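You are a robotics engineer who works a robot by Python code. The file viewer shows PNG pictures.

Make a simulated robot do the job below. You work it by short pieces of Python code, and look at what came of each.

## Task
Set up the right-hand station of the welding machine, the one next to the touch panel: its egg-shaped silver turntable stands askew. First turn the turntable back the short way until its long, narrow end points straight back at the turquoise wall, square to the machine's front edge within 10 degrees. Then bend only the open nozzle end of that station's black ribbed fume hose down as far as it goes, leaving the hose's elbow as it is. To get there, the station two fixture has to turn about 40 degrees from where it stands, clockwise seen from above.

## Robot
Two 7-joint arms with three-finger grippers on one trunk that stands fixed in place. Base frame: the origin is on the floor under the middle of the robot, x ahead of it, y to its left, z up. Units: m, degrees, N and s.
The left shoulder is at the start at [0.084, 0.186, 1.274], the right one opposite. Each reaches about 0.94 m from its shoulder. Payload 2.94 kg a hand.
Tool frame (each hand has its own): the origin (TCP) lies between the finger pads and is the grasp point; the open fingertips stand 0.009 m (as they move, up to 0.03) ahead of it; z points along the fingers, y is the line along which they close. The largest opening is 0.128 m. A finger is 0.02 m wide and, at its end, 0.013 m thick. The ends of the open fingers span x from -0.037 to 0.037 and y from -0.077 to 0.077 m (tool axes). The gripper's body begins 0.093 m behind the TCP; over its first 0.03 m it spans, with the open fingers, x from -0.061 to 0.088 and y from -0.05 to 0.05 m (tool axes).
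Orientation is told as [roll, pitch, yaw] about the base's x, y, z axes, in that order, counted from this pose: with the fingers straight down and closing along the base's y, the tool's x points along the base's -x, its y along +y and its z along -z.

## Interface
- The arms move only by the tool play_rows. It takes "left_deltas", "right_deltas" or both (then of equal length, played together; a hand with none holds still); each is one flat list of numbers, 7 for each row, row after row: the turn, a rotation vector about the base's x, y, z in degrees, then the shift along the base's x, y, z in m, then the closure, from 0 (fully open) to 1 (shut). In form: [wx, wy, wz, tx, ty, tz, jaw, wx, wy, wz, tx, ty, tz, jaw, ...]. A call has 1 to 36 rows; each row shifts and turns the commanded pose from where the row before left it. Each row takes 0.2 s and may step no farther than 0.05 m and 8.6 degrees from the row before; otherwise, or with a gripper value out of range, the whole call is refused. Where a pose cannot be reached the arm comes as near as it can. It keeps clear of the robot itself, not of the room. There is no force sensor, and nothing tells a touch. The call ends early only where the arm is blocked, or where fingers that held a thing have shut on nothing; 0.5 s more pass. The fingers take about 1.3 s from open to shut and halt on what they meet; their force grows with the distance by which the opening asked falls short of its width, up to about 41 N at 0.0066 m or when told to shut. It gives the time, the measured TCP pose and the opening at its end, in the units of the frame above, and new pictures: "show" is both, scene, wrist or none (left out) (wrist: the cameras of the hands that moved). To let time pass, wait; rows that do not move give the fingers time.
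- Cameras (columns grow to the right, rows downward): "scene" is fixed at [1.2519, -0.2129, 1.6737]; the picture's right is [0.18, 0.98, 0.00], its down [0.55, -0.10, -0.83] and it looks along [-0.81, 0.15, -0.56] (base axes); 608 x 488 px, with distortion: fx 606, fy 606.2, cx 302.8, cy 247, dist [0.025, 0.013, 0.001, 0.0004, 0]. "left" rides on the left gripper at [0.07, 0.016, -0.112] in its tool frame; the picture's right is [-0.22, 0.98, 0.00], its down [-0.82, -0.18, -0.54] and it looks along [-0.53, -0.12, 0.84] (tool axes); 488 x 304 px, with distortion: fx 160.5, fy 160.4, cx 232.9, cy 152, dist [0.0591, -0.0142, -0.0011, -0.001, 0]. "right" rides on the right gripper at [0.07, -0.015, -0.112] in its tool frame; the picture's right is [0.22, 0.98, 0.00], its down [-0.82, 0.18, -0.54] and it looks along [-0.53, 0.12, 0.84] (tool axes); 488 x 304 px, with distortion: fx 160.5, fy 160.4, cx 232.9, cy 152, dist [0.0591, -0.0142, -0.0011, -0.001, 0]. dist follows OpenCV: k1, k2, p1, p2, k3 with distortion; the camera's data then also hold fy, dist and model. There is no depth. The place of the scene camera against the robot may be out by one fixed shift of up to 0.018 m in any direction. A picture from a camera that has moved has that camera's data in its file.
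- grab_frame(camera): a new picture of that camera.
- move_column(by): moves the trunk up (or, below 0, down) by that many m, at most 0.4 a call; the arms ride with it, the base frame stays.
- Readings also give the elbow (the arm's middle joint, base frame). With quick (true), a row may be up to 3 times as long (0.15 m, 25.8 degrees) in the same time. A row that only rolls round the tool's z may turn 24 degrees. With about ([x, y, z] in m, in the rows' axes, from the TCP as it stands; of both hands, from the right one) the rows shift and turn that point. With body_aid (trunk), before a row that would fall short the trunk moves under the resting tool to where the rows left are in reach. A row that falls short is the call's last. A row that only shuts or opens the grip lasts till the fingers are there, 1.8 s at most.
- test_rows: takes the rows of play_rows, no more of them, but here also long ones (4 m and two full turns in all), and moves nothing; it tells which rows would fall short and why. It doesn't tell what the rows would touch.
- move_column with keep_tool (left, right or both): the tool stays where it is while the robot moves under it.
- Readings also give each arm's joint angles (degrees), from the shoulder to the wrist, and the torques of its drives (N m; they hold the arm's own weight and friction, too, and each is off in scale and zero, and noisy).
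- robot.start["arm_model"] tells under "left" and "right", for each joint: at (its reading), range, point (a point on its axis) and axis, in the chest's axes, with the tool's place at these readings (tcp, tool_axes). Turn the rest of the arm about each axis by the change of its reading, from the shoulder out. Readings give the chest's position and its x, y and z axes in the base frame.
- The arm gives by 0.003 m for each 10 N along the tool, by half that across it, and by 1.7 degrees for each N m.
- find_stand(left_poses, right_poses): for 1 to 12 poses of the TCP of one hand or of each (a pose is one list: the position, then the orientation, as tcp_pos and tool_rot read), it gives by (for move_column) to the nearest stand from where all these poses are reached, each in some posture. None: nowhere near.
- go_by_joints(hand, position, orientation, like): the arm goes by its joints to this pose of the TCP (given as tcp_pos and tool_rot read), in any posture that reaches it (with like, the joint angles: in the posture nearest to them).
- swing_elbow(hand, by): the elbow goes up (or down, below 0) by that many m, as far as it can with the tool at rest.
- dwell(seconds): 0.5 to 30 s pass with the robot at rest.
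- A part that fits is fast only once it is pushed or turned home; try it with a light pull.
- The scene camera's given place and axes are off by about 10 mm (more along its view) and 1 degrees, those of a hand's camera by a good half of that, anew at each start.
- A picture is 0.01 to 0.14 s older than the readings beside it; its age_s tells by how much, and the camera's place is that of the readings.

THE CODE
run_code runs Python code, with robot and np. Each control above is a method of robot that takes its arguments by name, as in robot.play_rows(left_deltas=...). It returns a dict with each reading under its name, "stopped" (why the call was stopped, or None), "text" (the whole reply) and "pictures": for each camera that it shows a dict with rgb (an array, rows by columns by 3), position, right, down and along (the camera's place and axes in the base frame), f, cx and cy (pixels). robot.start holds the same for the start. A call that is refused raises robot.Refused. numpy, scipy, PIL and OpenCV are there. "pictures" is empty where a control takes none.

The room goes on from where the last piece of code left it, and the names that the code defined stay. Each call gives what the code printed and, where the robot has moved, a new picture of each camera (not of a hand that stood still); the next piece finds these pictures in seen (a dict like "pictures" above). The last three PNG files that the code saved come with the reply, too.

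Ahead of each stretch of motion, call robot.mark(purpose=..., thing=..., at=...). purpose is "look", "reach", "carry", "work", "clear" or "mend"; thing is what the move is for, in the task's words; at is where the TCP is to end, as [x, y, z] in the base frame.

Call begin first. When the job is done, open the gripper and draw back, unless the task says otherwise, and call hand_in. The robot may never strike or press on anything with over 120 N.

Request:
begin()

```text
The code runs in /workdir/runs/start0.
t: 0.0
left_tcp_pos: [0.4658, 0.1431, 1.42]
left_tool_rot: [0.0, 0.1, 0.0]
left_finger_gap: 0.1279
left_joint angles: [153.9, 70.9, -83.5, 88.8, -50.9, 115.2, -120.9]
left_joint torques: [17.77, -1.33, 7.54, -5.92, -0.04, 0.09, 0.05]
left_elbow: [0.2953, 0.386, 1.4977]
right_tcp_pos: [0.3312, -0.2477, 1.455]
right_tool_rot: [0.0, -0.1, 0.0]
right_finger_gap: 0.1282
right_joint angles: [32.4, 140.1, 34.1, 93.8, -31.1, 115.2, -140.0]
right_joint torques: [8.01, 8.63, 5.02, -7.74, -0.1, -0.16, -0.12]
right_elbow: [0.0955, -0.4233, 1.5252]
trunk travel left (down, up): [-0.456, 0.091]
chest position: [0.0403, 0.0004, 1.2507]
chest axes: [[0.9166, -0.0002, -0.3998], [0.0002, 1.0, 0.0], [0.3998, -0.0001, 0.9166]]
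at 0 s; pictures: scene, right, left
```

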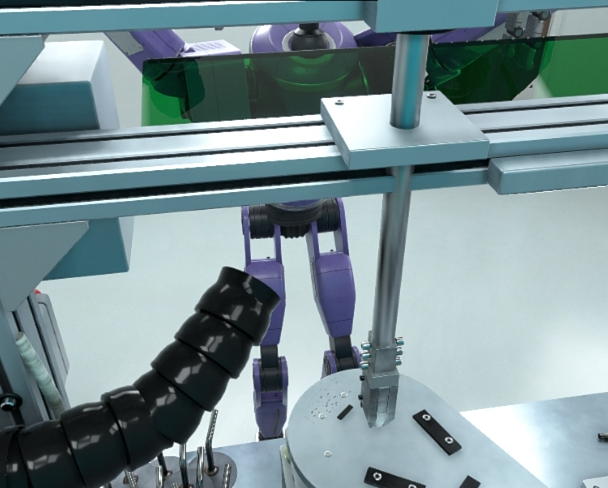

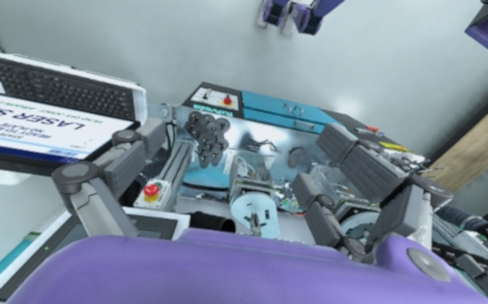

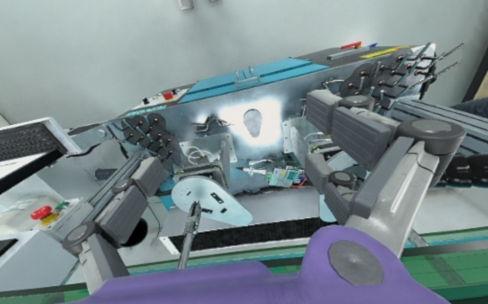

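```python
import cv2, json
from PIL import Image
s=robot.start
print(s.keys())
print(s['text'])
for k,p in s['pictures'].items():
    print(k,{a:(b if a!='rgb' else b.shape) for a,b in p.items()})
    im=Image.fromarray(p['rgb'].astype(np.uint8))
    f=2 if k=='scene' else 3
    im.resize((im.width*f,im.height*f),Image.LANCZOS).save(f'{k}0.png')
print(json.dumps(s['arm_model']))
P0=s['pictures']
```

```text
dict_keys(['stopped', 'text', 't', 'left_tcp_pos', 'left_tool_rot', 'left_finger_gap', 'left_joint angles', 'left_joint torques', 'left_elbow', 'right_tcp_pos', 'right_tool_rot', 'right_finger_gap', 'right_joint angles', 'right_joint torques', 'right_elbow', 'trunk travel left (down, up)', 'chest position', 'chest axes', 'pictures', 'arm_model'])
t: 0.0
left_tcp_pos: [0.4658, 0.1431, 1.42]
left_tool_rot: [0.0, 0.1, 0.0]
left_finger_gap: 0.1279
left_joint angles: [153.9, 70.9, -83.5, 88.8, -50.9, 115.2, -120.9]
left_joint torques: [17.77, -1.33, 7.54, -5.92, -0.04, 0.09, 0.05]
left_elbow: [0.2953, 0.386, 1.4977]
right_tcp_pos: [0.3312, -0.2477, 1.455]
right_tool_rot: [0.0, -0.1, 0.0]
right_finger_gap: 0.1282
right_joint angles: [32.4, 140.1, 34.1, 93.8, -31.1, 115.2, -140.0]
right_joint torques: [8.01, 8.63, 5.02, -7.74, -0.1, -0.16, -0.12]
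right_elbow: [0.0955, -0.4233, 1.5252]
trunk travel left (down, up): [-0.456, 0.091]
chest position: [0.0403, 0.0004, 1.2507]
chest axes: [[0.9166, -0.0002, -0.3998], [0.0002, 1.0, 0.0], [0.3998, -0.0001, 0.9166]]
scene {'position': array([ 1.2519, -0.2129,  1.6737]), 'right': array([0.1795, 0.9838, 0.    ]), 'down': array([ 0.5534, -0.101 , -0.8268]), 'along': array([-0.8134,  0.1484, -0.5625]), 'f': 606.0, 'cx': 302.8, 'cy': 247.0, 'fy': 606.2, 'dist': array([0.025 , 0.013 , 0.001 , 0.0004, 0.    ]), 'model': 'radial', 'age_s': 0.045, 'rgb': (488, 608, 3)}
right {'position': array([ 0.2598, -0.2609,  1.5688]), 'right': array([-2.140e-01,  9.768e-01,  3.000e-04]), 'down': array([0.8215, 0.1798, 0.5412]), 'along': array([ 0.5286,  0.1162, -0.8409]), 'f': 160.5, 'cx': 232.9, 'cy': 152.0, 'fy': 160.4, 'dist': array([ 0.0591, -0.0142, -0.0011, -0.001 ,  0.    ]), 'model': 'radial', 'age_s': 0.033, 'rgb': (304, 488, 3)}
left {'position': array([0.3967, 0.159 , 1.5329]), 'right': array([ 2.147e-01,  9.767e-01, -1.000e-04]), 'down': array([ 0.8219, -0.1807,  0.5402]), 'along': array([ 0.5276, -0.1161, -0.8415]), 'f': 160.5, 'cx': 232.9, 'cy': 152.0, 'fy': 160.4, 'dist': array([ 0.0591, -0.0142, -0.0011, -0.001 ,  0.    ]), 'model': 'radial', 'age_s': 0.026, 'rgb': (304, 488, 3)}
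{"left": {"at": [153.87, 70.87, -83.49, 88.8, -50.87, 115.16, -120.93], "range": [[-66.0, 170.0], [-23.0, 147.0], [-147.0, 147.0], [2.0, 144.0], [-164.0, 164.0], [-115.0, 115.0], [-172.0, 172.0]], "point": [[0.02, 0.1256, 0.0], [0.0295, 0.1865, 0.0391], [0.058, 0.2534, 0.1206], [0.1323, 0.3848, 0.3282], [0.1679, 0.321, 0.4131], [0.2264, 0.1436, 0.5447], [0.2484, 0.1436, 0.4942]], "axis": [[0.0, -0.9553, -0.2955], [-0.8978, -0.1302, 0.4207], [-0.2609, -0.6126, -0.7462], [0.9322, 0.041, -0.3596], [-0.2563, 0.7763, -0.5759], [0.7866, 0.5137, 0.3426], [-0.3995, 0.0005, 0.9167]], "slides": [false, false, false, false, false, false, false], "tcp": [0.3215, 0.1435, 0.3265], "tool_axes": [[-0.9167, 0.0003, -0.3995], [0.0005, 1.0, -0.0003], [0.3995, -0.0005, -0.9167]]}, "right": {"at": [32.42, 140.07, 34.09, 93.77, -31.1, 115.16, -140.03], "range": [[-66.0, 170.0], [-23.0, 147.0], [-147.0, 147.0], [2.0, 144.0], [-164.0, 164.0], [-115.0, 115.0], [-172.0, 172.0]], "point": [[0.02, -0.1256, 0.0], [0.0316, -0.1976, 0.0032], [-0.0002, -0.2704, 0.0781], [-0.0604, -0.4235, 0.2753], [-0.0186, -0.3806, 0.3699], [0.0876, -0.2476, 0.5223], [0.1097, -0.2476, 0.4719]], "axis": [[0.0, -0.9553, 0.2955], [-0.8442, -0.1584, -0.5122], [-0.2911, -0.6668, 0.686], [-0.846, 0.5143, 0.1409], [0.4649, 0.582, 0.6672], [-0.5895, 0.7657, -0.2572], [0.4002, 0.0003, -0.9164]], "slides": [false, false, false, false, false, false, false], "tcp": [0.1829, -0.2475, 0.3042], "tool_axes": [[-0.9164, -0.001, -0.4002], [-0.001, 1.0, -0.0001], [0.4002, 0.0003, -0.9164]]}}
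at 0 s; pictures: scene0.png, right0.png, left0.png
```

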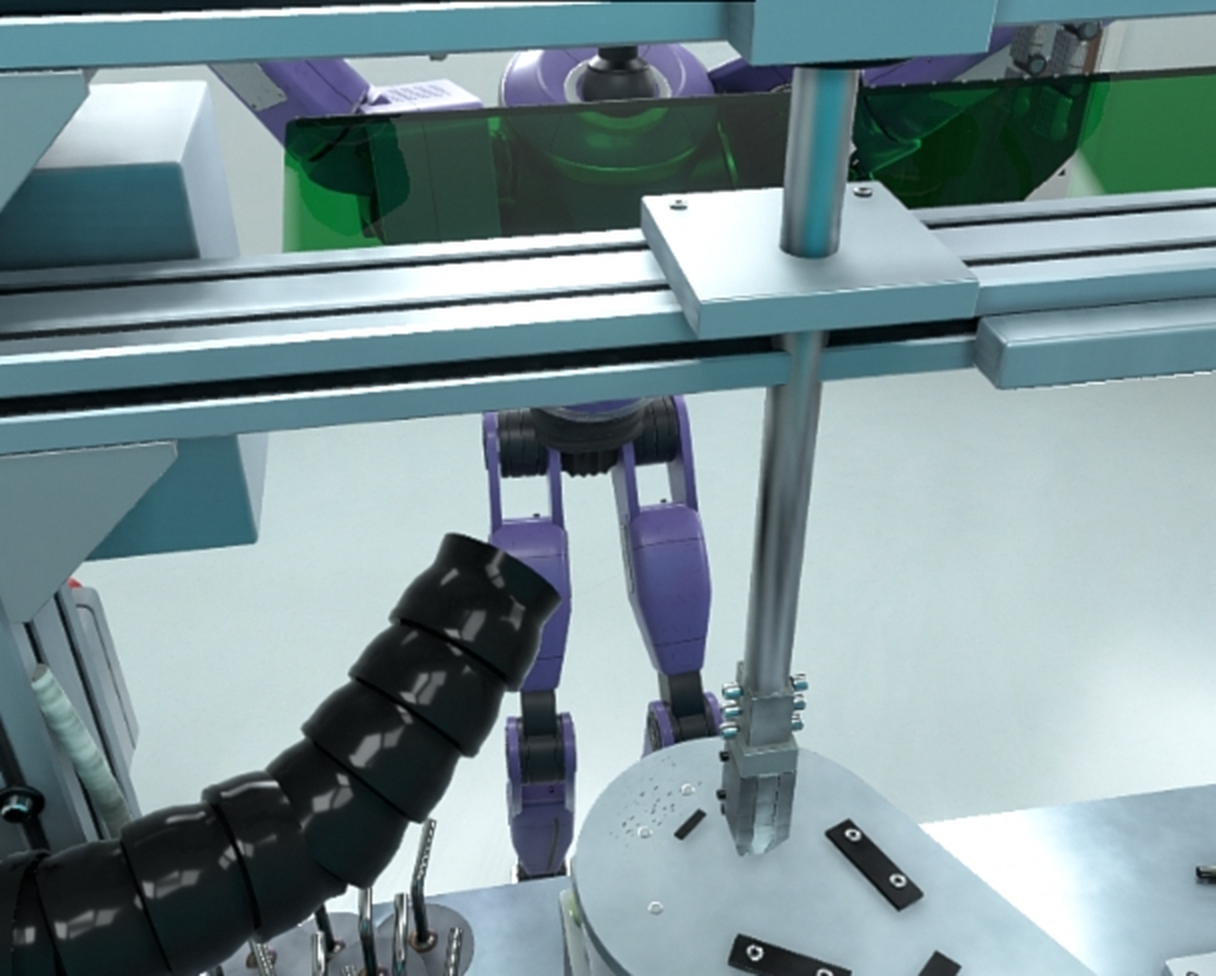

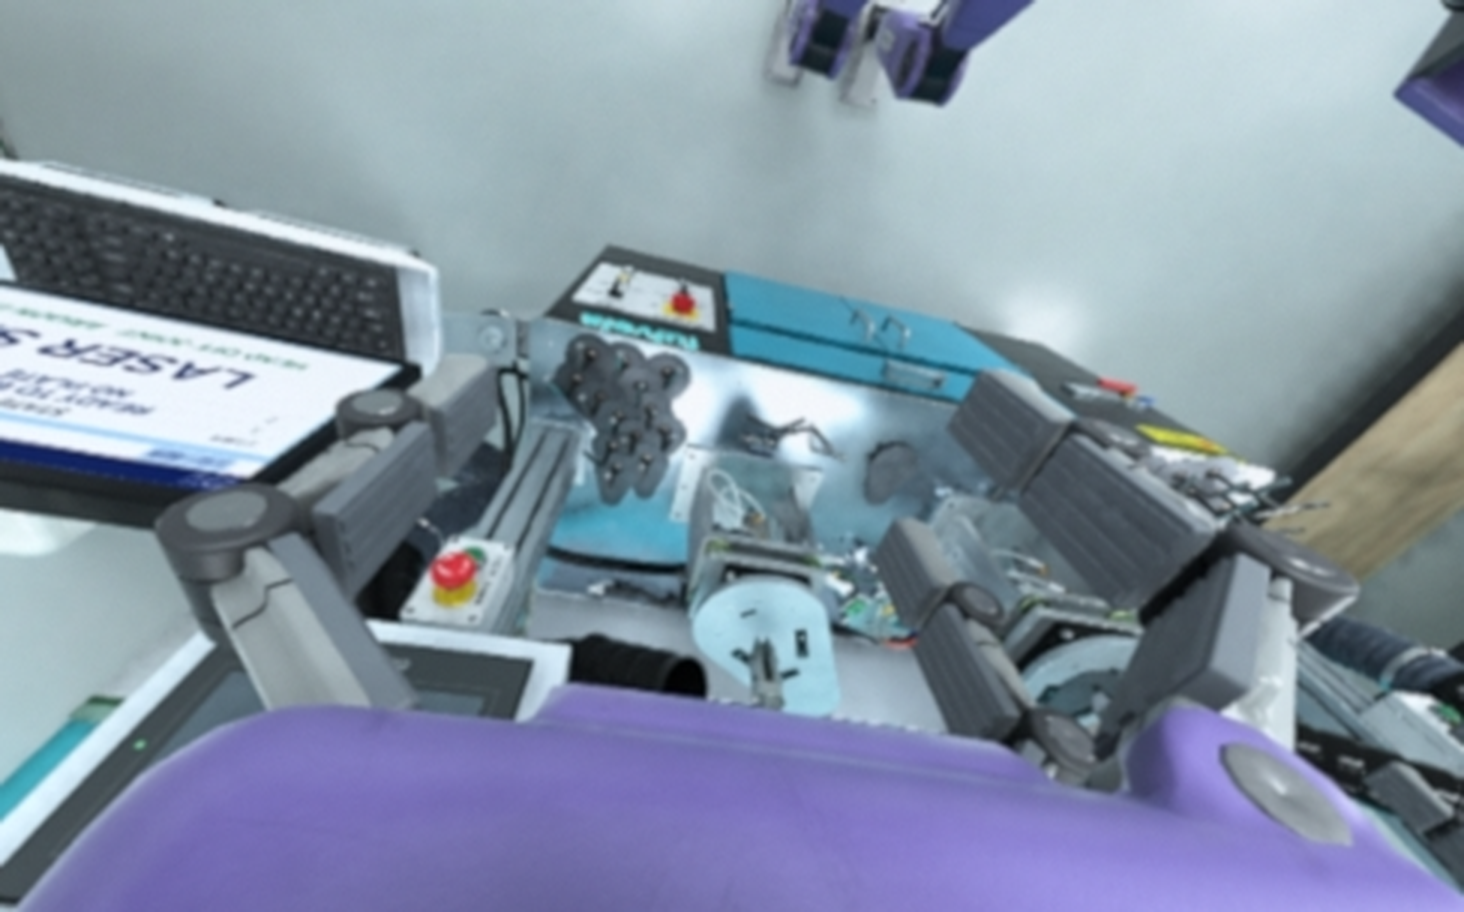

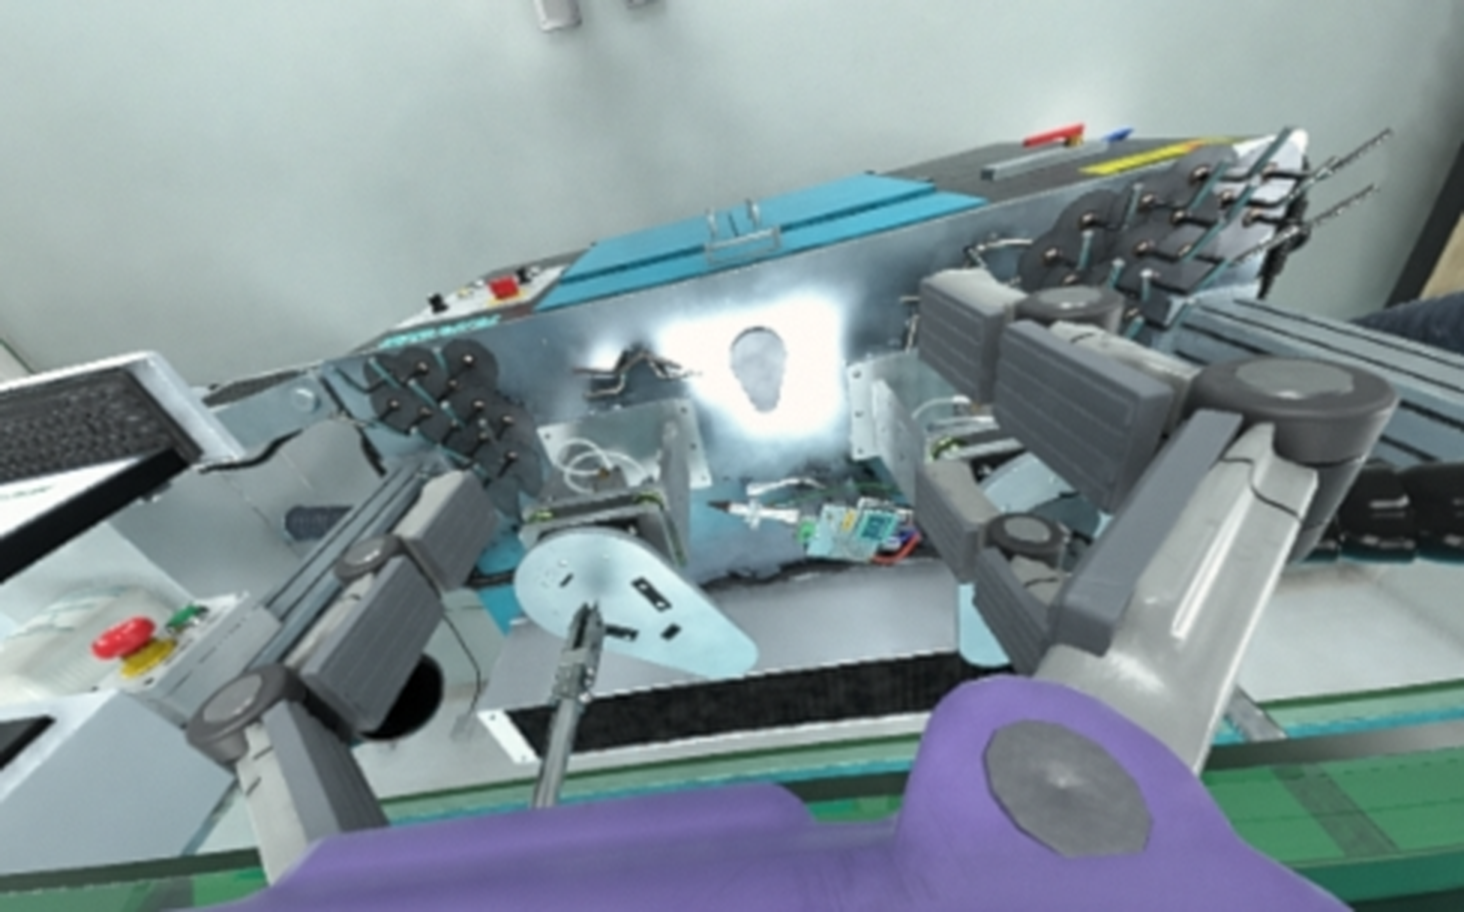

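```python
from PIL import ImageDraw
from scipy.spatial.transform import Rotation as Rot
def K(p): return np.array([[p['f'],0,p['cx']],[0,p.get('fy',p['f']),p['cy']],[0,0,1.]])
def Rc(p): return np.stack([p['right'],p['down'],p['along']],1)
def ray(p,uv):
    n=cv2.undistortPointsIter(np.array([[uv]],float),K(p),np.array(p['dist'],float),None,None,(cv2.TERM_CRITERIA_COUNT|cv2.TERM_CRITERIA_EPS,100,1e-9))[0,0]
    d=Rc(p)@np.array([n[0],n[1],1.]); return np.array(p['position'],float),d/np.linalg.norm(d)
def proj(p,X):
    X=np.atleast_2d(np.array(X,float)); c=(X-p['position'])@Rc(p)
    return cv2.projectPoints(c,np.zeros(3),np.zeros(3),K(p),np.array(p['dist'],float))[0][:,0]
def tri(*obs):
    A=np.zeros((3,3));b=np.zeros(3);rs=[ray(p,uv) for p,uv in obs]
    for o,d in rs:
        M=np.eye(3)-np.outer(d,d);A+=M;b+=M@o
    X=np.linalg.solve(A,b)
    return X.round(4),[round(float(np.linalg.norm(np.cross(X-o,d))),4) for o,d in rs]
def onz(p,uv,z):
    o,d=ray(p,uv); return o+d*(z-o[2])/d[2]
def crop(p,box,f,name,grid=10,pts=None,gamma=1.0):
    a=p['rgb'].astype(np.float32)/255
    im=Image.fromarray((a**gamma*255).astype(np.uint8)).crop(box); im=im.resize((im.width*f,im.height*f),Image.BICUBIC)
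    d=ImageDraw.Draw(im)
    if grid:
        for u in range(-(-box[0]//grid)*grid,box[2],grid):
            x=(u-box[0]+.5)*f; d.line([x,0,x,8],fill=(255,0,0)); d.text((x+2,8),str(u),fill=(255,0,0))
            for v in range(-(-box[1]//grid)*grid,box[3],grid):
                y=(v-box[1]+.5)*f; d.ellipse([x-1,y-1,x+1,y+1],fill=(255,0,0))
        for v in range(-(-box[1]//grid)*grid,box[3],grid):
            y=(v-box[1]+.5)*f; d.line([0,y,8,y],fill=(255,0,0)); d.text((10,y-5),str(v),fill=(255,0,0))
    if pts is not None:
        for u,v in pts:
            x=(u-box[0]+.5)*f;y=(v-box[1]+.5)*f; d.ellipse([x-2,y-2,x+2,y+2],fill=(255,255,0),outline=(255,0,255))
    im.save(name)
crop(P0['left'],(150,140,270,250),9,'a.png')
crop(P0['right'],(180,160,300,250),9,'b.png')
crop(P0['scene'],(270,320,520,488),5,'c.png',grid=20)
```

```text
at 0 s; pictures: a.png, b.png, c.png
```

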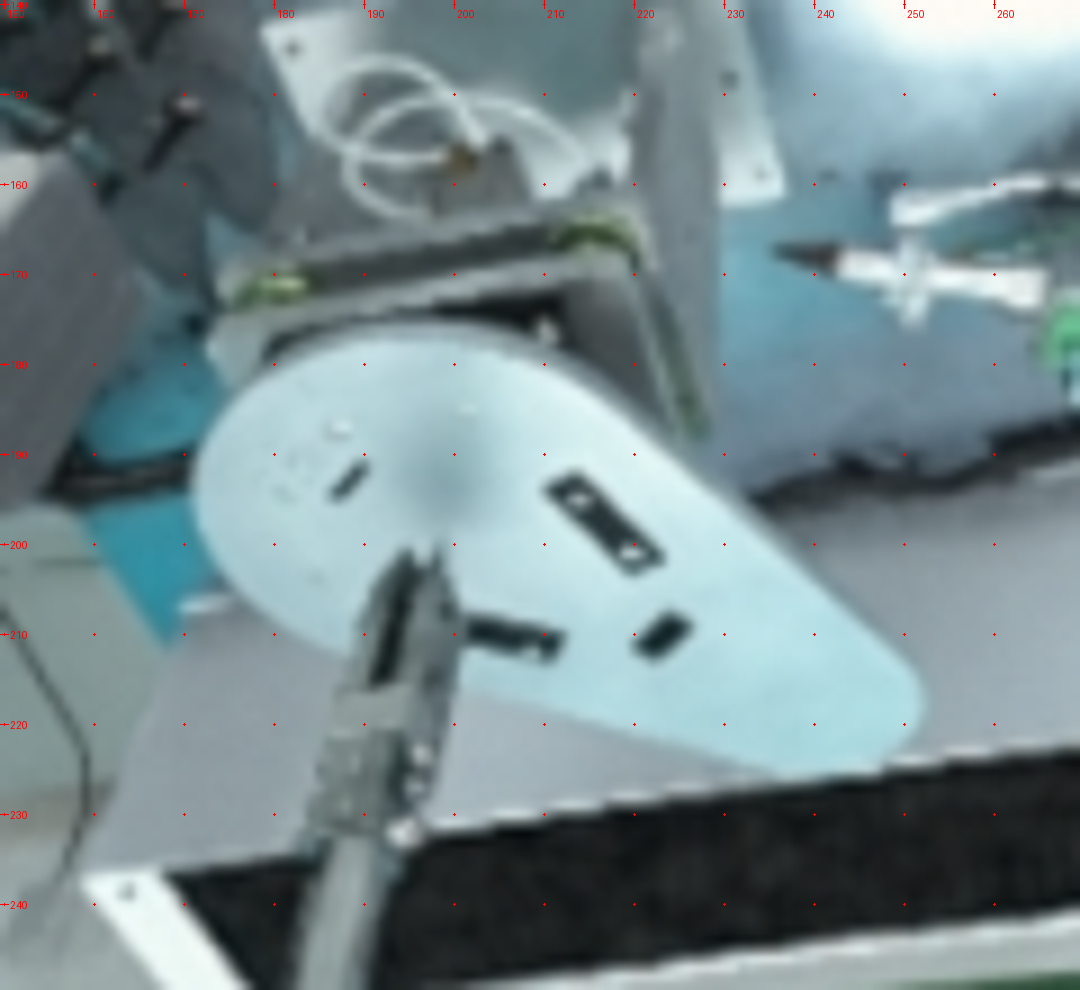

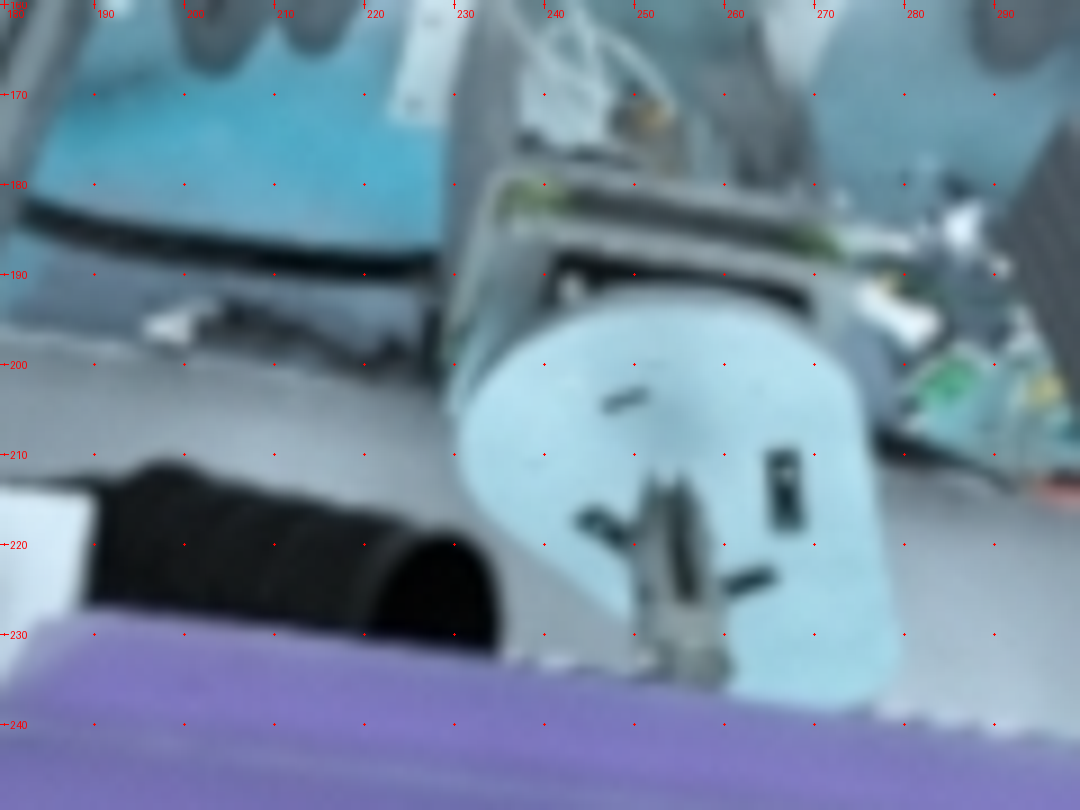

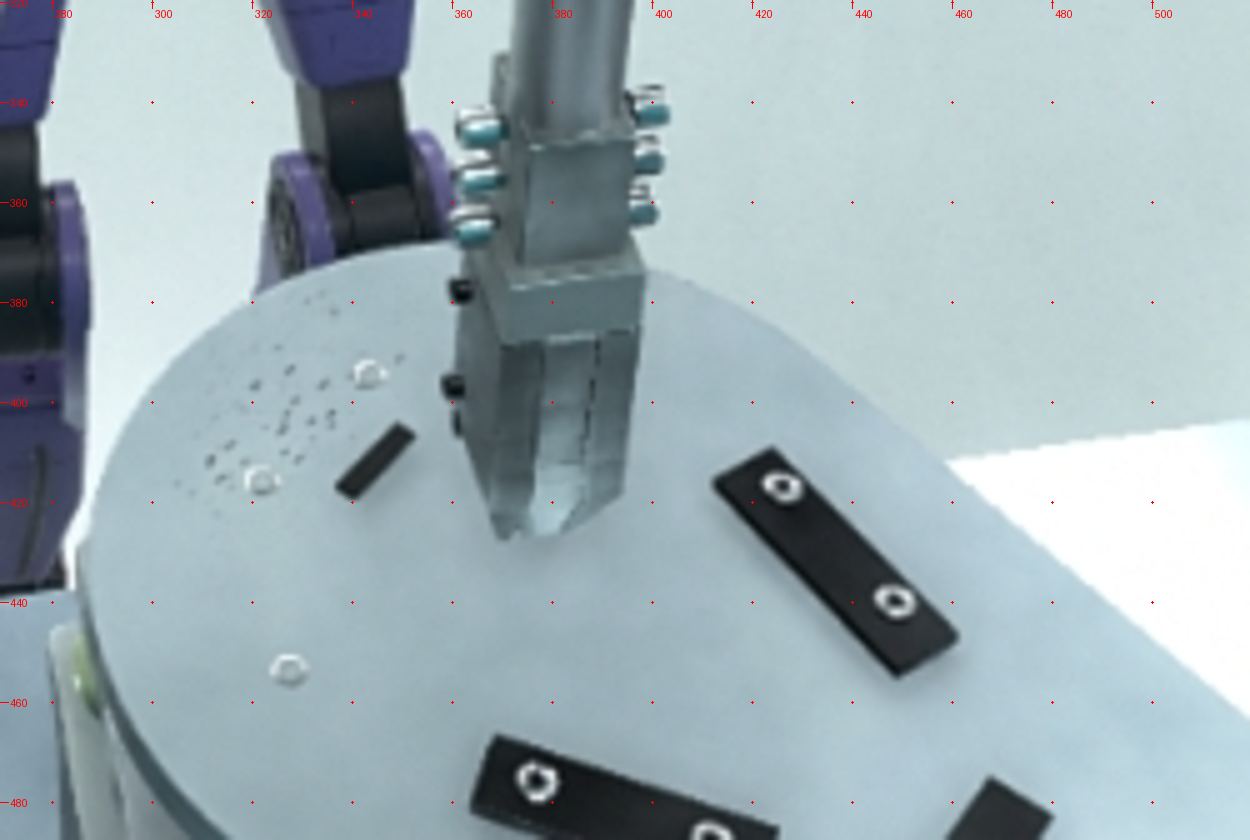

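```python
S,L,R=P0['scene'],P0['left'],P0['right']
print('small',tri((S,(344.6,411.8)),(L,(188.3,193.0)),(R,(249,204))))
print('screwA',tri((S,(426,416.6)),(L,(213.7,194.9)),(R,(266.8,211.8))))
print('blockc',tri((S,(436.8,431.5)),(L,(216.6,197.7)),(R,(266.8,214.2))))
print('screwB',tri((S,(448.4,439.6)),(L,(219.5,200.8))))
print('end',tri((L,(223.2,210.2)),(R,(262.6,224.1))))
print('screwC',tri((S,(377,475.6)),(R,(246,218.5))))
print('screwD',tri((S,(412,487)),(L,(209,211.5))))
print('LR small',tri((L,(188.3,193.0)),(R,(249,204))))
print('LR blockc',tri((L,(216.6,197.7)),(R,(266.8,214.2))))
print('tip',tri((S,(377,426)),(L,(196.5,200.5)),(R,(253.5,212.5))))
```

```text
small (array([ 0.7876, -0.0822,  1.12  ]), [0.0054, 0.0098, 0.0076])
screwA (array([0.8147, 0.0051, 1.1237]), [0.006, 0.0099, 0.0071])
blockc (array([0.834 , 0.0111, 1.1209]), [0.0061, 0.0106, 0.0079])
screwB (array([0.8544, 0.0141, 1.127 ]), [0.0067, 0.0067])
end (array([0.8888, 0.0131, 1.1336]), [0.0054, 0.0054])
screwC (array([ 0.8793, -0.0652,  1.1174]), [0.0008, 0.0008])
screwD (array([ 0.903 , -0.0425,  1.1273]), [0.0053, 0.0053])
LR small (array([ 0.7731, -0.0823,  1.1332]), [0.0056, 0.0056])
LR blockc (array([0.8155, 0.0077, 1.1357]), [0.0053, 0.0053])
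tip (array([ 0.8208, -0.0562,  1.1319]), [0.0082, 0.0132, 0.0088])
at 0 s; pictures: none, as the robot has not moved
```

```python
def ortho(p,z,xr=(0.55,1.15),yr=(-0.3,0.3),s=1000):
    xs=np.arange(xr[1],xr[0],-1/s); ys=np.arange(yr[1],yr[0],-1/s)
    X,Y=np.meshgrid(xs,ys,indexing='ij'); P=np.stack([X,Y,np.full_like(X,z)],-1).reshape(-1,3)
    uv=proj(p,P).reshape(len(xs),len(ys),2).astype(np.float32)
    c=((P-p['position'])@Rc(p)); bad=((c[:,2]<0.01)|(np.hypot(c[:,0],c[:,1])>2.0*c[:,2])).reshape(len(xs),len(ys)); uv[bad]=-10
    im=Image.fromarray(cv2.remap(p['rgb'].astype(np.uint8),uv[...,0],uv[...,1],cv2.INTER_CUBIC))
    d=ImageDraw.Draw(im)
    for x in np.arange(np.ceil(xr[0]*20)/20,xr[1],0.05):
        for y in np.arange(np.ceil(yr[0]*20)/20,yr[1],0.05):
            u=(yr[1]-y)*s;v=(xr[1]-x)*s; d.ellipse([u-1,v-1,u+1,v+1],fill=(255,0,0))
        d.text((2,(xr[1]-x)*s-5),'%.2f'%x,fill=(255,0,0))
    for y in np.arange(np.ceil(yr[0]*20)/20,yr[1],0.05): d.text(((yr[1]-y)*s-10,2),'%.2f'%y,fill=(255,0,0))
    return im
def hcat(ims,name):
    o=Image.new('RGB',(sum(i.width for i in ims),max(i.height for i in ims)));x=0
    for i in ims:o.paste(i,(x,0));x+=i.width
    o.save(name)
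hcat([ortho(p,1.125,yr=(-0.25,0.25)) for p in (S,L,R)],'a.png')
crop(L,(0,100,244,304),5,'b.png',grid=20)
crop(R,(0,40,300,304),4,'c.png',grid=20)
```

```text
at 0 s; pictures: a.png, b.png, c.png
```

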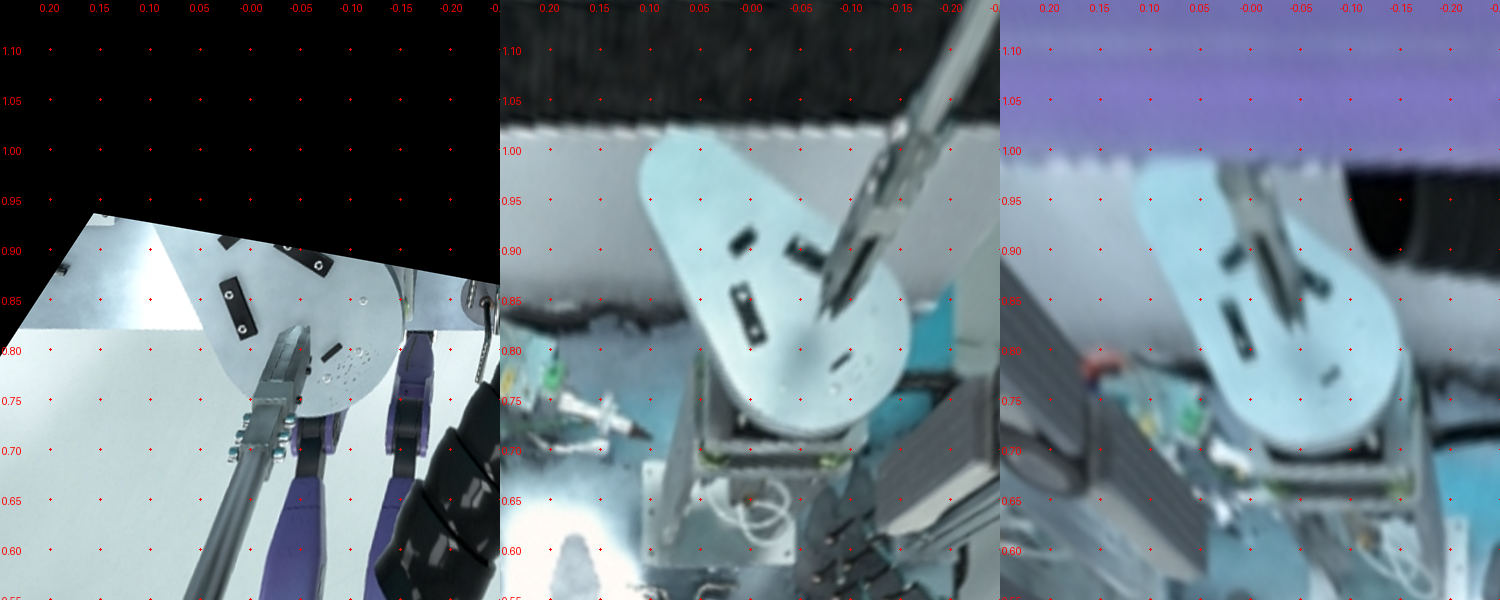

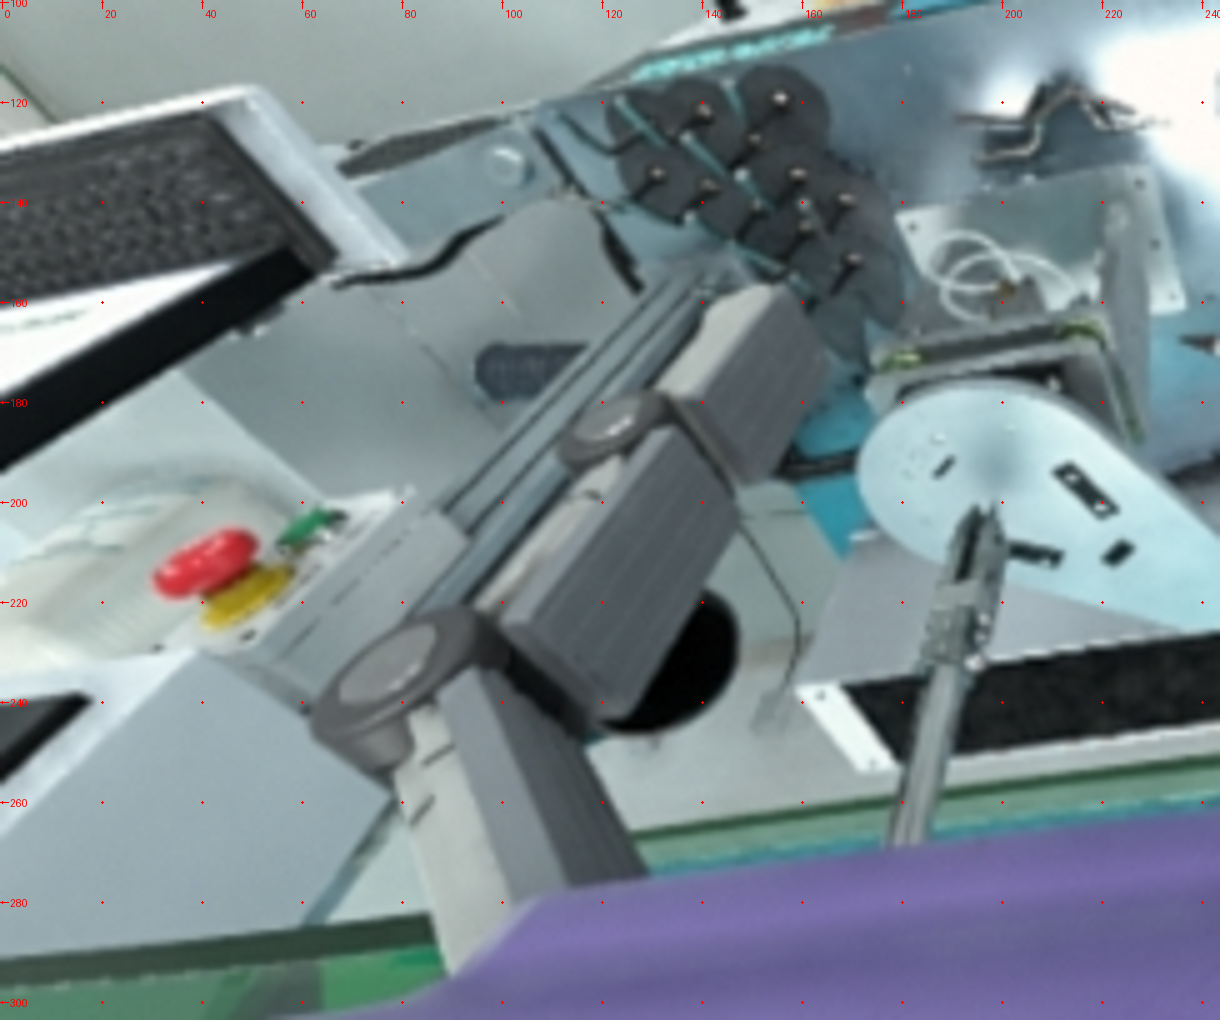

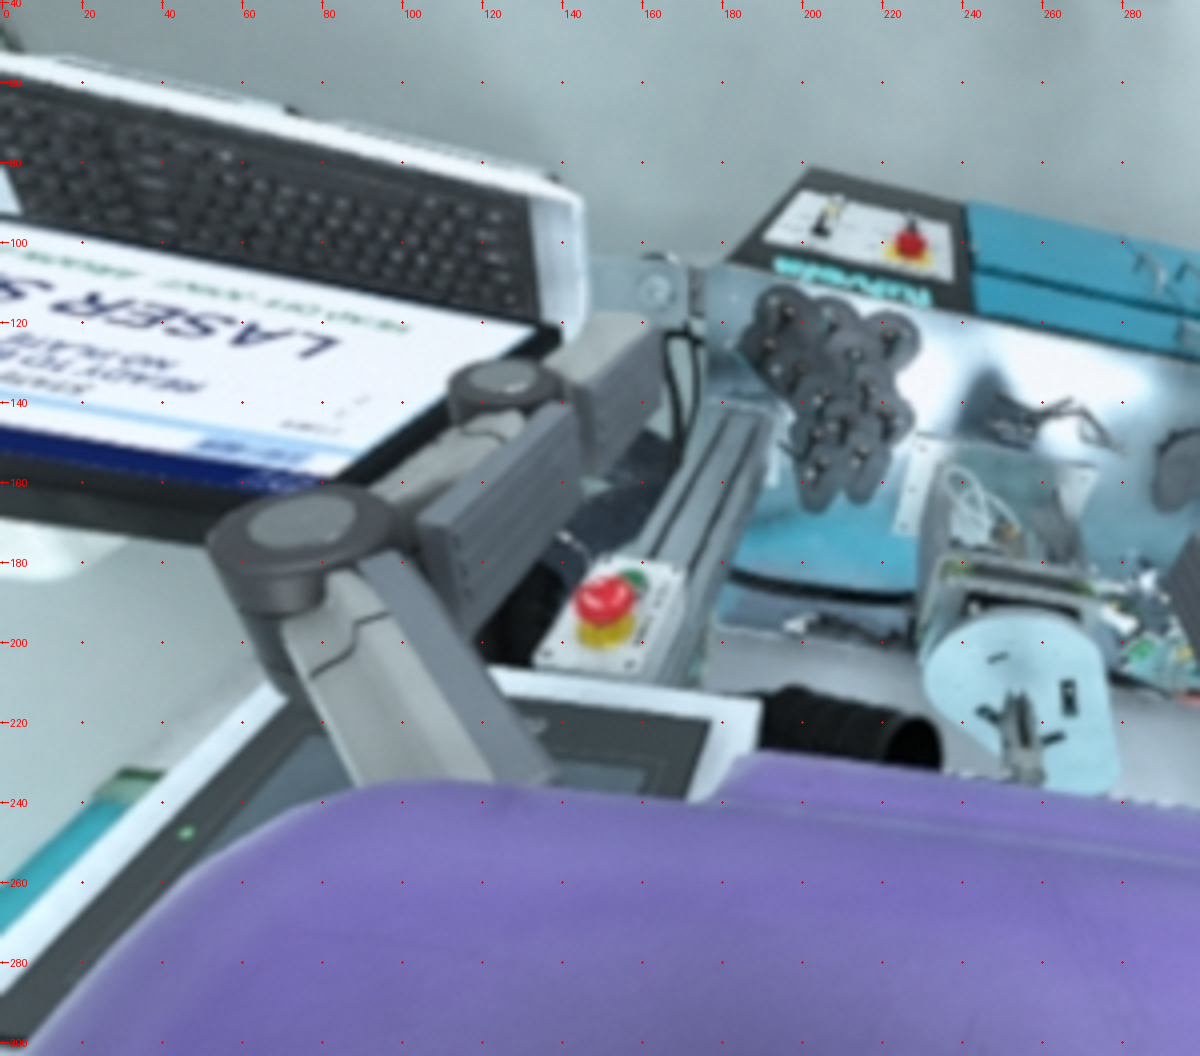

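```python
def xz(p,uv):
    o,d=ray(p,uv); return round(d[2]/d[0],3)
def show(n,p,uv):
    o,d=ray(p,uv); print(n,uv,'dz/dx',round(d[2]/d[0],3),'dy/dx',round(d[1]/d[0],3),[tuple((o+d*(x-o[0])/d[0]).round(3)) for x in (0.6,0.7,0.8)])
np.set_printoptions(legacy='1.25',suppress=True,precision=4)
for n,uv in [('green top L',(144,60)),('green top R',(606,35)),('beam top front',(200,121)),('beam top back',(200,160)),('beam bot back',(200,210)),('plate corner',(321,99)),('rod at plate',(405,122)),('rod',(387,345))]: show(n,S,uv)
for n,uv in [('green1',(130,266)),('green1',(240,251)),('green1',(480,229)),('green2',(0,291)),('green2',(80,283)),('green2',(480,243)),('cyan',(480,238)),('rod',(180,268))]: show(n,L,uv)
print('estop',tri((L,(41,212)),(R,(150.5,189))))
print('panel corner',tri((L,(39,230)),(R,(190,214.5))))
print('panel corner',tri((L,(39,230)),(R,(190,214.5)),(S,(128,270))))
print('panel back corner',tri((L,(78,258)),(S,(128,270))))
print('monitor corner',tri((L,(66,152)),(R,(140,123))))
print('kb corner',tri((L,(51,117)),(R,(145,89))))
print('nozzle',tri((S,(251,286)),(R,(228,228))))
print('nozzle',tri((S,(251,286)),(R,(228,228)),(L,(132,231))))
crop(S,(0,230,300,488),4,'a.png',grid=20,gamma=0.55)
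crop(L,(244,150,488,304),5,'b.png',grid=20)
```

```text
green top L (144, 60) dz/dx 0.299 dy/dx 0.075 [(0.6, -0.262, 1.479), (0.7, -0.254, 1.509), (0.8, -0.247, 1.539)]
green top R (606, 35) dz/dx 0.301 dy/dx -0.732 [(0.6, 0.264, 1.477), (0.7, 0.191, 1.507), (0.8, 0.118, 1.538)]
beam top front (200, 121) dz/dx 0.408 dy/dx -0.003 [(0.6, -0.211, 1.408), (0.7, -0.211, 1.449), (0.8, -0.212, 1.489)]
beam top back (200, 160) dz/dx 0.481 dy/dx 0.004 [(0.6, -0.216, 1.36), (0.7, -0.215, 1.408), (0.8, -0.215, 1.456)]
beam bot back (200, 210) dz/dx 0.583 dy/dx 0.014 [(0.6, -0.222, 1.293), (0.7, -0.221, 1.352), (0.8, -0.219, 1.41)]
plate corner (321, 99) dz/dx 0.383 dy/dx -0.215 [(0.6, -0.073, 1.424), (0.7, -0.094, 1.463), (0.8, -0.116, 1.501)]
rod at plate (405, 122) dz/dx 0.437 dy/dx -0.373 [(0.6, 0.03, 1.389), (0.7, -0.007, 1.432), (0.8, -0.044, 1.476)]
rod (387, 345) dz/dx 0.995 dy/dx -0.384 [(0.6, 0.037, 1.025), (0.7, -0.001, 1.124), (0.8, -0.039, 1.224)]
green1 (130, 266) dz/dx -0.492 dy/dx -0.878 [(0.6, -0.02, 1.433), (0.7, -0.107, 1.384), (0.8, -0.195, 1.334)]
green1 (240, 251) dz/dx -0.496 dy/dx -0.177 [(0.6, 0.123, 1.432), (0.7, 0.105, 1.382), (0.8, 0.088, 1.333)]
green1 (480, 229) dz/dx -0.489 dy/dx 1.008 [(0.6, 0.364, 1.433), (0.7, 0.465, 1.385), (0.8, 0.566, 1.336)]
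green2 (0, 291) dz/dx -0.438 dy/dx -1.761 [(0.6, -0.199, 1.444), (0.7, -0.375, 1.4), (0.8, -0.551, 1.356)]
green2 (80, 283) dz/dx -0.435 dy/dx -1.17 [(0.6, -0.079, 1.444), (0.7, -0.196, 1.401), (0.8, -0.313, 1.357)]
green2 (480, 243) dz/dx -0.428 dy/dx 0.944 [(0.6, 0.351, 1.446), (0.7, 0.445, 1.403), (0.8, 0.54, 1.36)]
cyan (480, 238) dz/dx -0.449 dy/dx 0.966 [(0.6, 0.355, 1.442), (0.7, 0.452, 1.397), (0.8, 0.549, 1.352)]
rod (180, 268) dz/dx -0.445 dy/dx -0.536 [(0.6, 0.05, 1.442), (0.7, -0.003, 1.398), (0.8, -0.057, 1.353)]
estop (array([ 0.6531, -0.4203,  1.2345]), [0.0067, 0.0067])
panel corner (array([ 0.6195, -0.29  ,  1.3246]), [0.0067, 0.0067])
panel corner (array([ 0.6585, -0.3097,  1.2896]), [0.034, 0.0168, 0.0273])
panel back corner (array([ 0.7466, -0.2988,  1.3236]), [0.0055, 0.0055])
monitor corner (array([ 0.5998, -0.5704,  0.9608]), [0.0111, 0.0111])
kb corner (array([ 0.47  , -0.5553,  0.9253]), [0.0085, 0.0085])
nozzle (array([ 0.7299, -0.1741,  1.2687]), [0.0007, 0.0007])
nozzle (array([ 0.7323, -0.1768,  1.2754]), [0.0043, 0.0076, 0.01])
at 0 s; pictures: a.png, b.png
```

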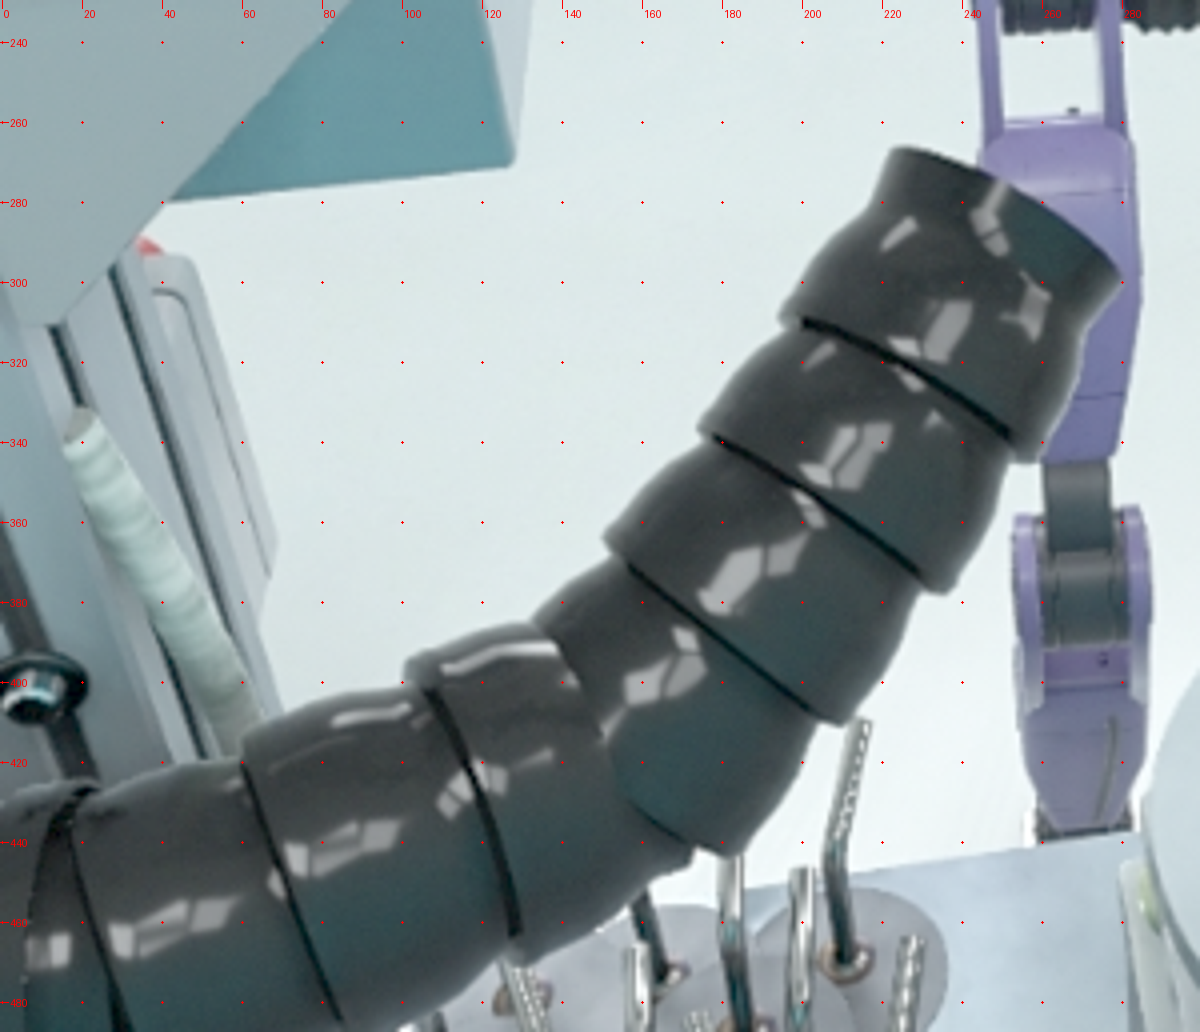

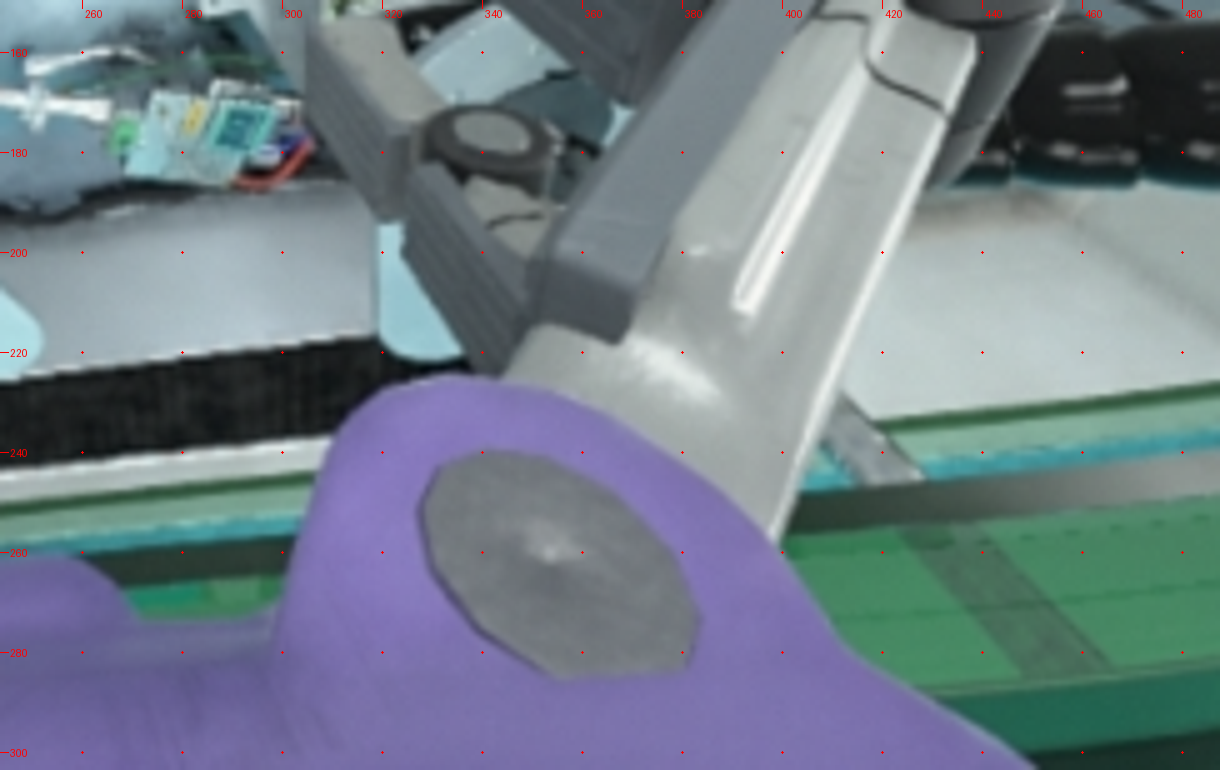

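```python
from scipy.optimize import least_squares
print('shield edge',onz(S,(144,60),1.461),onz(S,(142,125),1.461))
print('frame corner L',tri((L,(220,164)),(R,(274,186))), 'R',tri((L,(175,170)),(R,(235,178.5))))
print('frame top corner L',tri((L,(219,169)),(R,(274,190))), 'R',tri((L,(173,176)),(R,(234,184))))
print('base plate',tri((L,(229,132.5)),(R,(274,156))))
rims=[((223,267),(280,298)),((194,309),(258,345)),((174,337),(237,378)),((150,364),(210,411)),((130,388),(183,444)),((101,396),(131,471))]
for a,b in rims:
    o,d1=ray(S,a);o,d2=ray(S,b);ang=np.arccos(d1@d2);d=(d1+d2)/np.linalg.norm(d1+d2)
    print(round(ang,4),[ (o+d*D/2/np.sin(ang/2)).round(3) for D in (0.07,0.075,0.078)])
def egg_sd(P,c,th,r1,r2,Lh):
    u=np.array([np.cos(th),np.sin(th)]);v=np.array([-u[1],u[0]])
    q=P[:,:2]-c;y=q@u;x=np.abs(q@v);b=(r1-r2)/Lh;a=np.sqrt(1-b*b);k=-b*x+a*y
    return np.where(k<0,np.hypot(x,y)-r1,np.where(k>a*Lh,np.hypot(x,y-Lh)-r2,x*a+y*b-r1))
def fit_egg(p,pts,z,x0=(0.82,-0.06,0.7,0.097,0.04,0.2)):
    P=np.array([onz(p,uv,z) for uv in pts])
    r=least_squares(lambda x:egg_sd(P,x[:2],*x[2:]),x0); x=r.x.copy();x[2]=np.degrees(x[2]);return x,np.abs(r.fun).max()
cl=lambda x,y:(150+x/9-.5,140+y/9-.5)
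ptsL=[cl(*q) for q in [(195,490),(215,420),(280,365),(400,338),(500,348),(580,385),(680,465),(780,550),(880,638),(920,690),(912,740),(870,768),(800,773),(700,752),(600,728),(480,700),(330,648),(250,598),(210,545)]]
print(fit_egg(L,ptsL,1.125))
cr=lambda x,y:(180+x/9-.5,160+y/9-.5)
ptsR=[cr(*q) for q in [(458,440),(480,385),(550,335),(670,305),(770,318),(840,365),(866,430),(880,520),(893,610),(895,665),(870,700),(620,605),(550,560),(490,510)]]
print(fit_egg(R,ptsR,1.125))
print('front edge scene',onz(S,(460,412),0.83),onz(S,(606,394),0.83),onz(S,(215,448),0.83))
print('front edge left',onz(L,(130,117),0.83),onz(L,(330,68),0.83))
```

```text
shield edge [ 0.5408 -0.2664  1.461 ] [ 0.7303 -0.2622  1.461 ]
frame corner L (array([0.7398, 0.0334, 1.0403]), [0.007, 0.007]) R (array([ 0.737 , -0.1482,  1.034 ]), [0.005, 0.005])
frame top corner L (array([0.7444, 0.0298, 1.0625]), [0.0079, 0.0079]) R (array([ 0.7449, -0.1509,  1.0605]), [0.0046, 0.0046])
base plate (array([0.7138, 0.0701, 0.8286]), [0.0102, 0.0102])
0.1063 [array([ 0.73 , -0.174,  1.273]), array([ 0.693, -0.171,  1.245]), array([ 0.67 , -0.17 ,  1.227])]
0.1188 [array([ 0.809, -0.207,  1.284]), array([ 0.778, -0.206,  1.256]), array([ 0.759, -0.206,  1.24 ])]
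0.1201 [array([ 0.832, -0.229,  1.27 ]), array([ 0.802, -0.23 ,  1.241]), array([ 0.784, -0.23 ,  1.223])]
0.1197 [array([ 0.848, -0.254,  1.252]), array([ 0.819, -0.257,  1.222]), array([ 0.802, -0.259,  1.204])]
0.1187 [array([ 0.862, -0.277,  1.235]), array([ 0.835, -0.282,  1.204]), array([ 0.818, -0.285,  1.185])]
0.1197 [array([ 0.876, -0.312,  1.236]), array([ 0.849, -0.319,  1.205]), array([ 0.833, -0.323,  1.186])]
(array([ 0.8192, -0.0624, 39.2145,  0.0981,  0.0512,  0.1955]), 0.004581611251399997)
(array([ 0.8017, -0.0545, 40.1714,  0.0949,  0.041 ,  0.2035]), 0.0016591820062845375)
front edge scene [0.5898 0.1895 0.83  ] [0.5957 0.4653 0.83  ] [ 0.5888 -0.2401  0.83  ]
front edge left [ 0.5575 -0.347   0.83  ] [0.5457 0.5053 0.83  ]
at 0 s; pictures: none, as the robot has not moved
```

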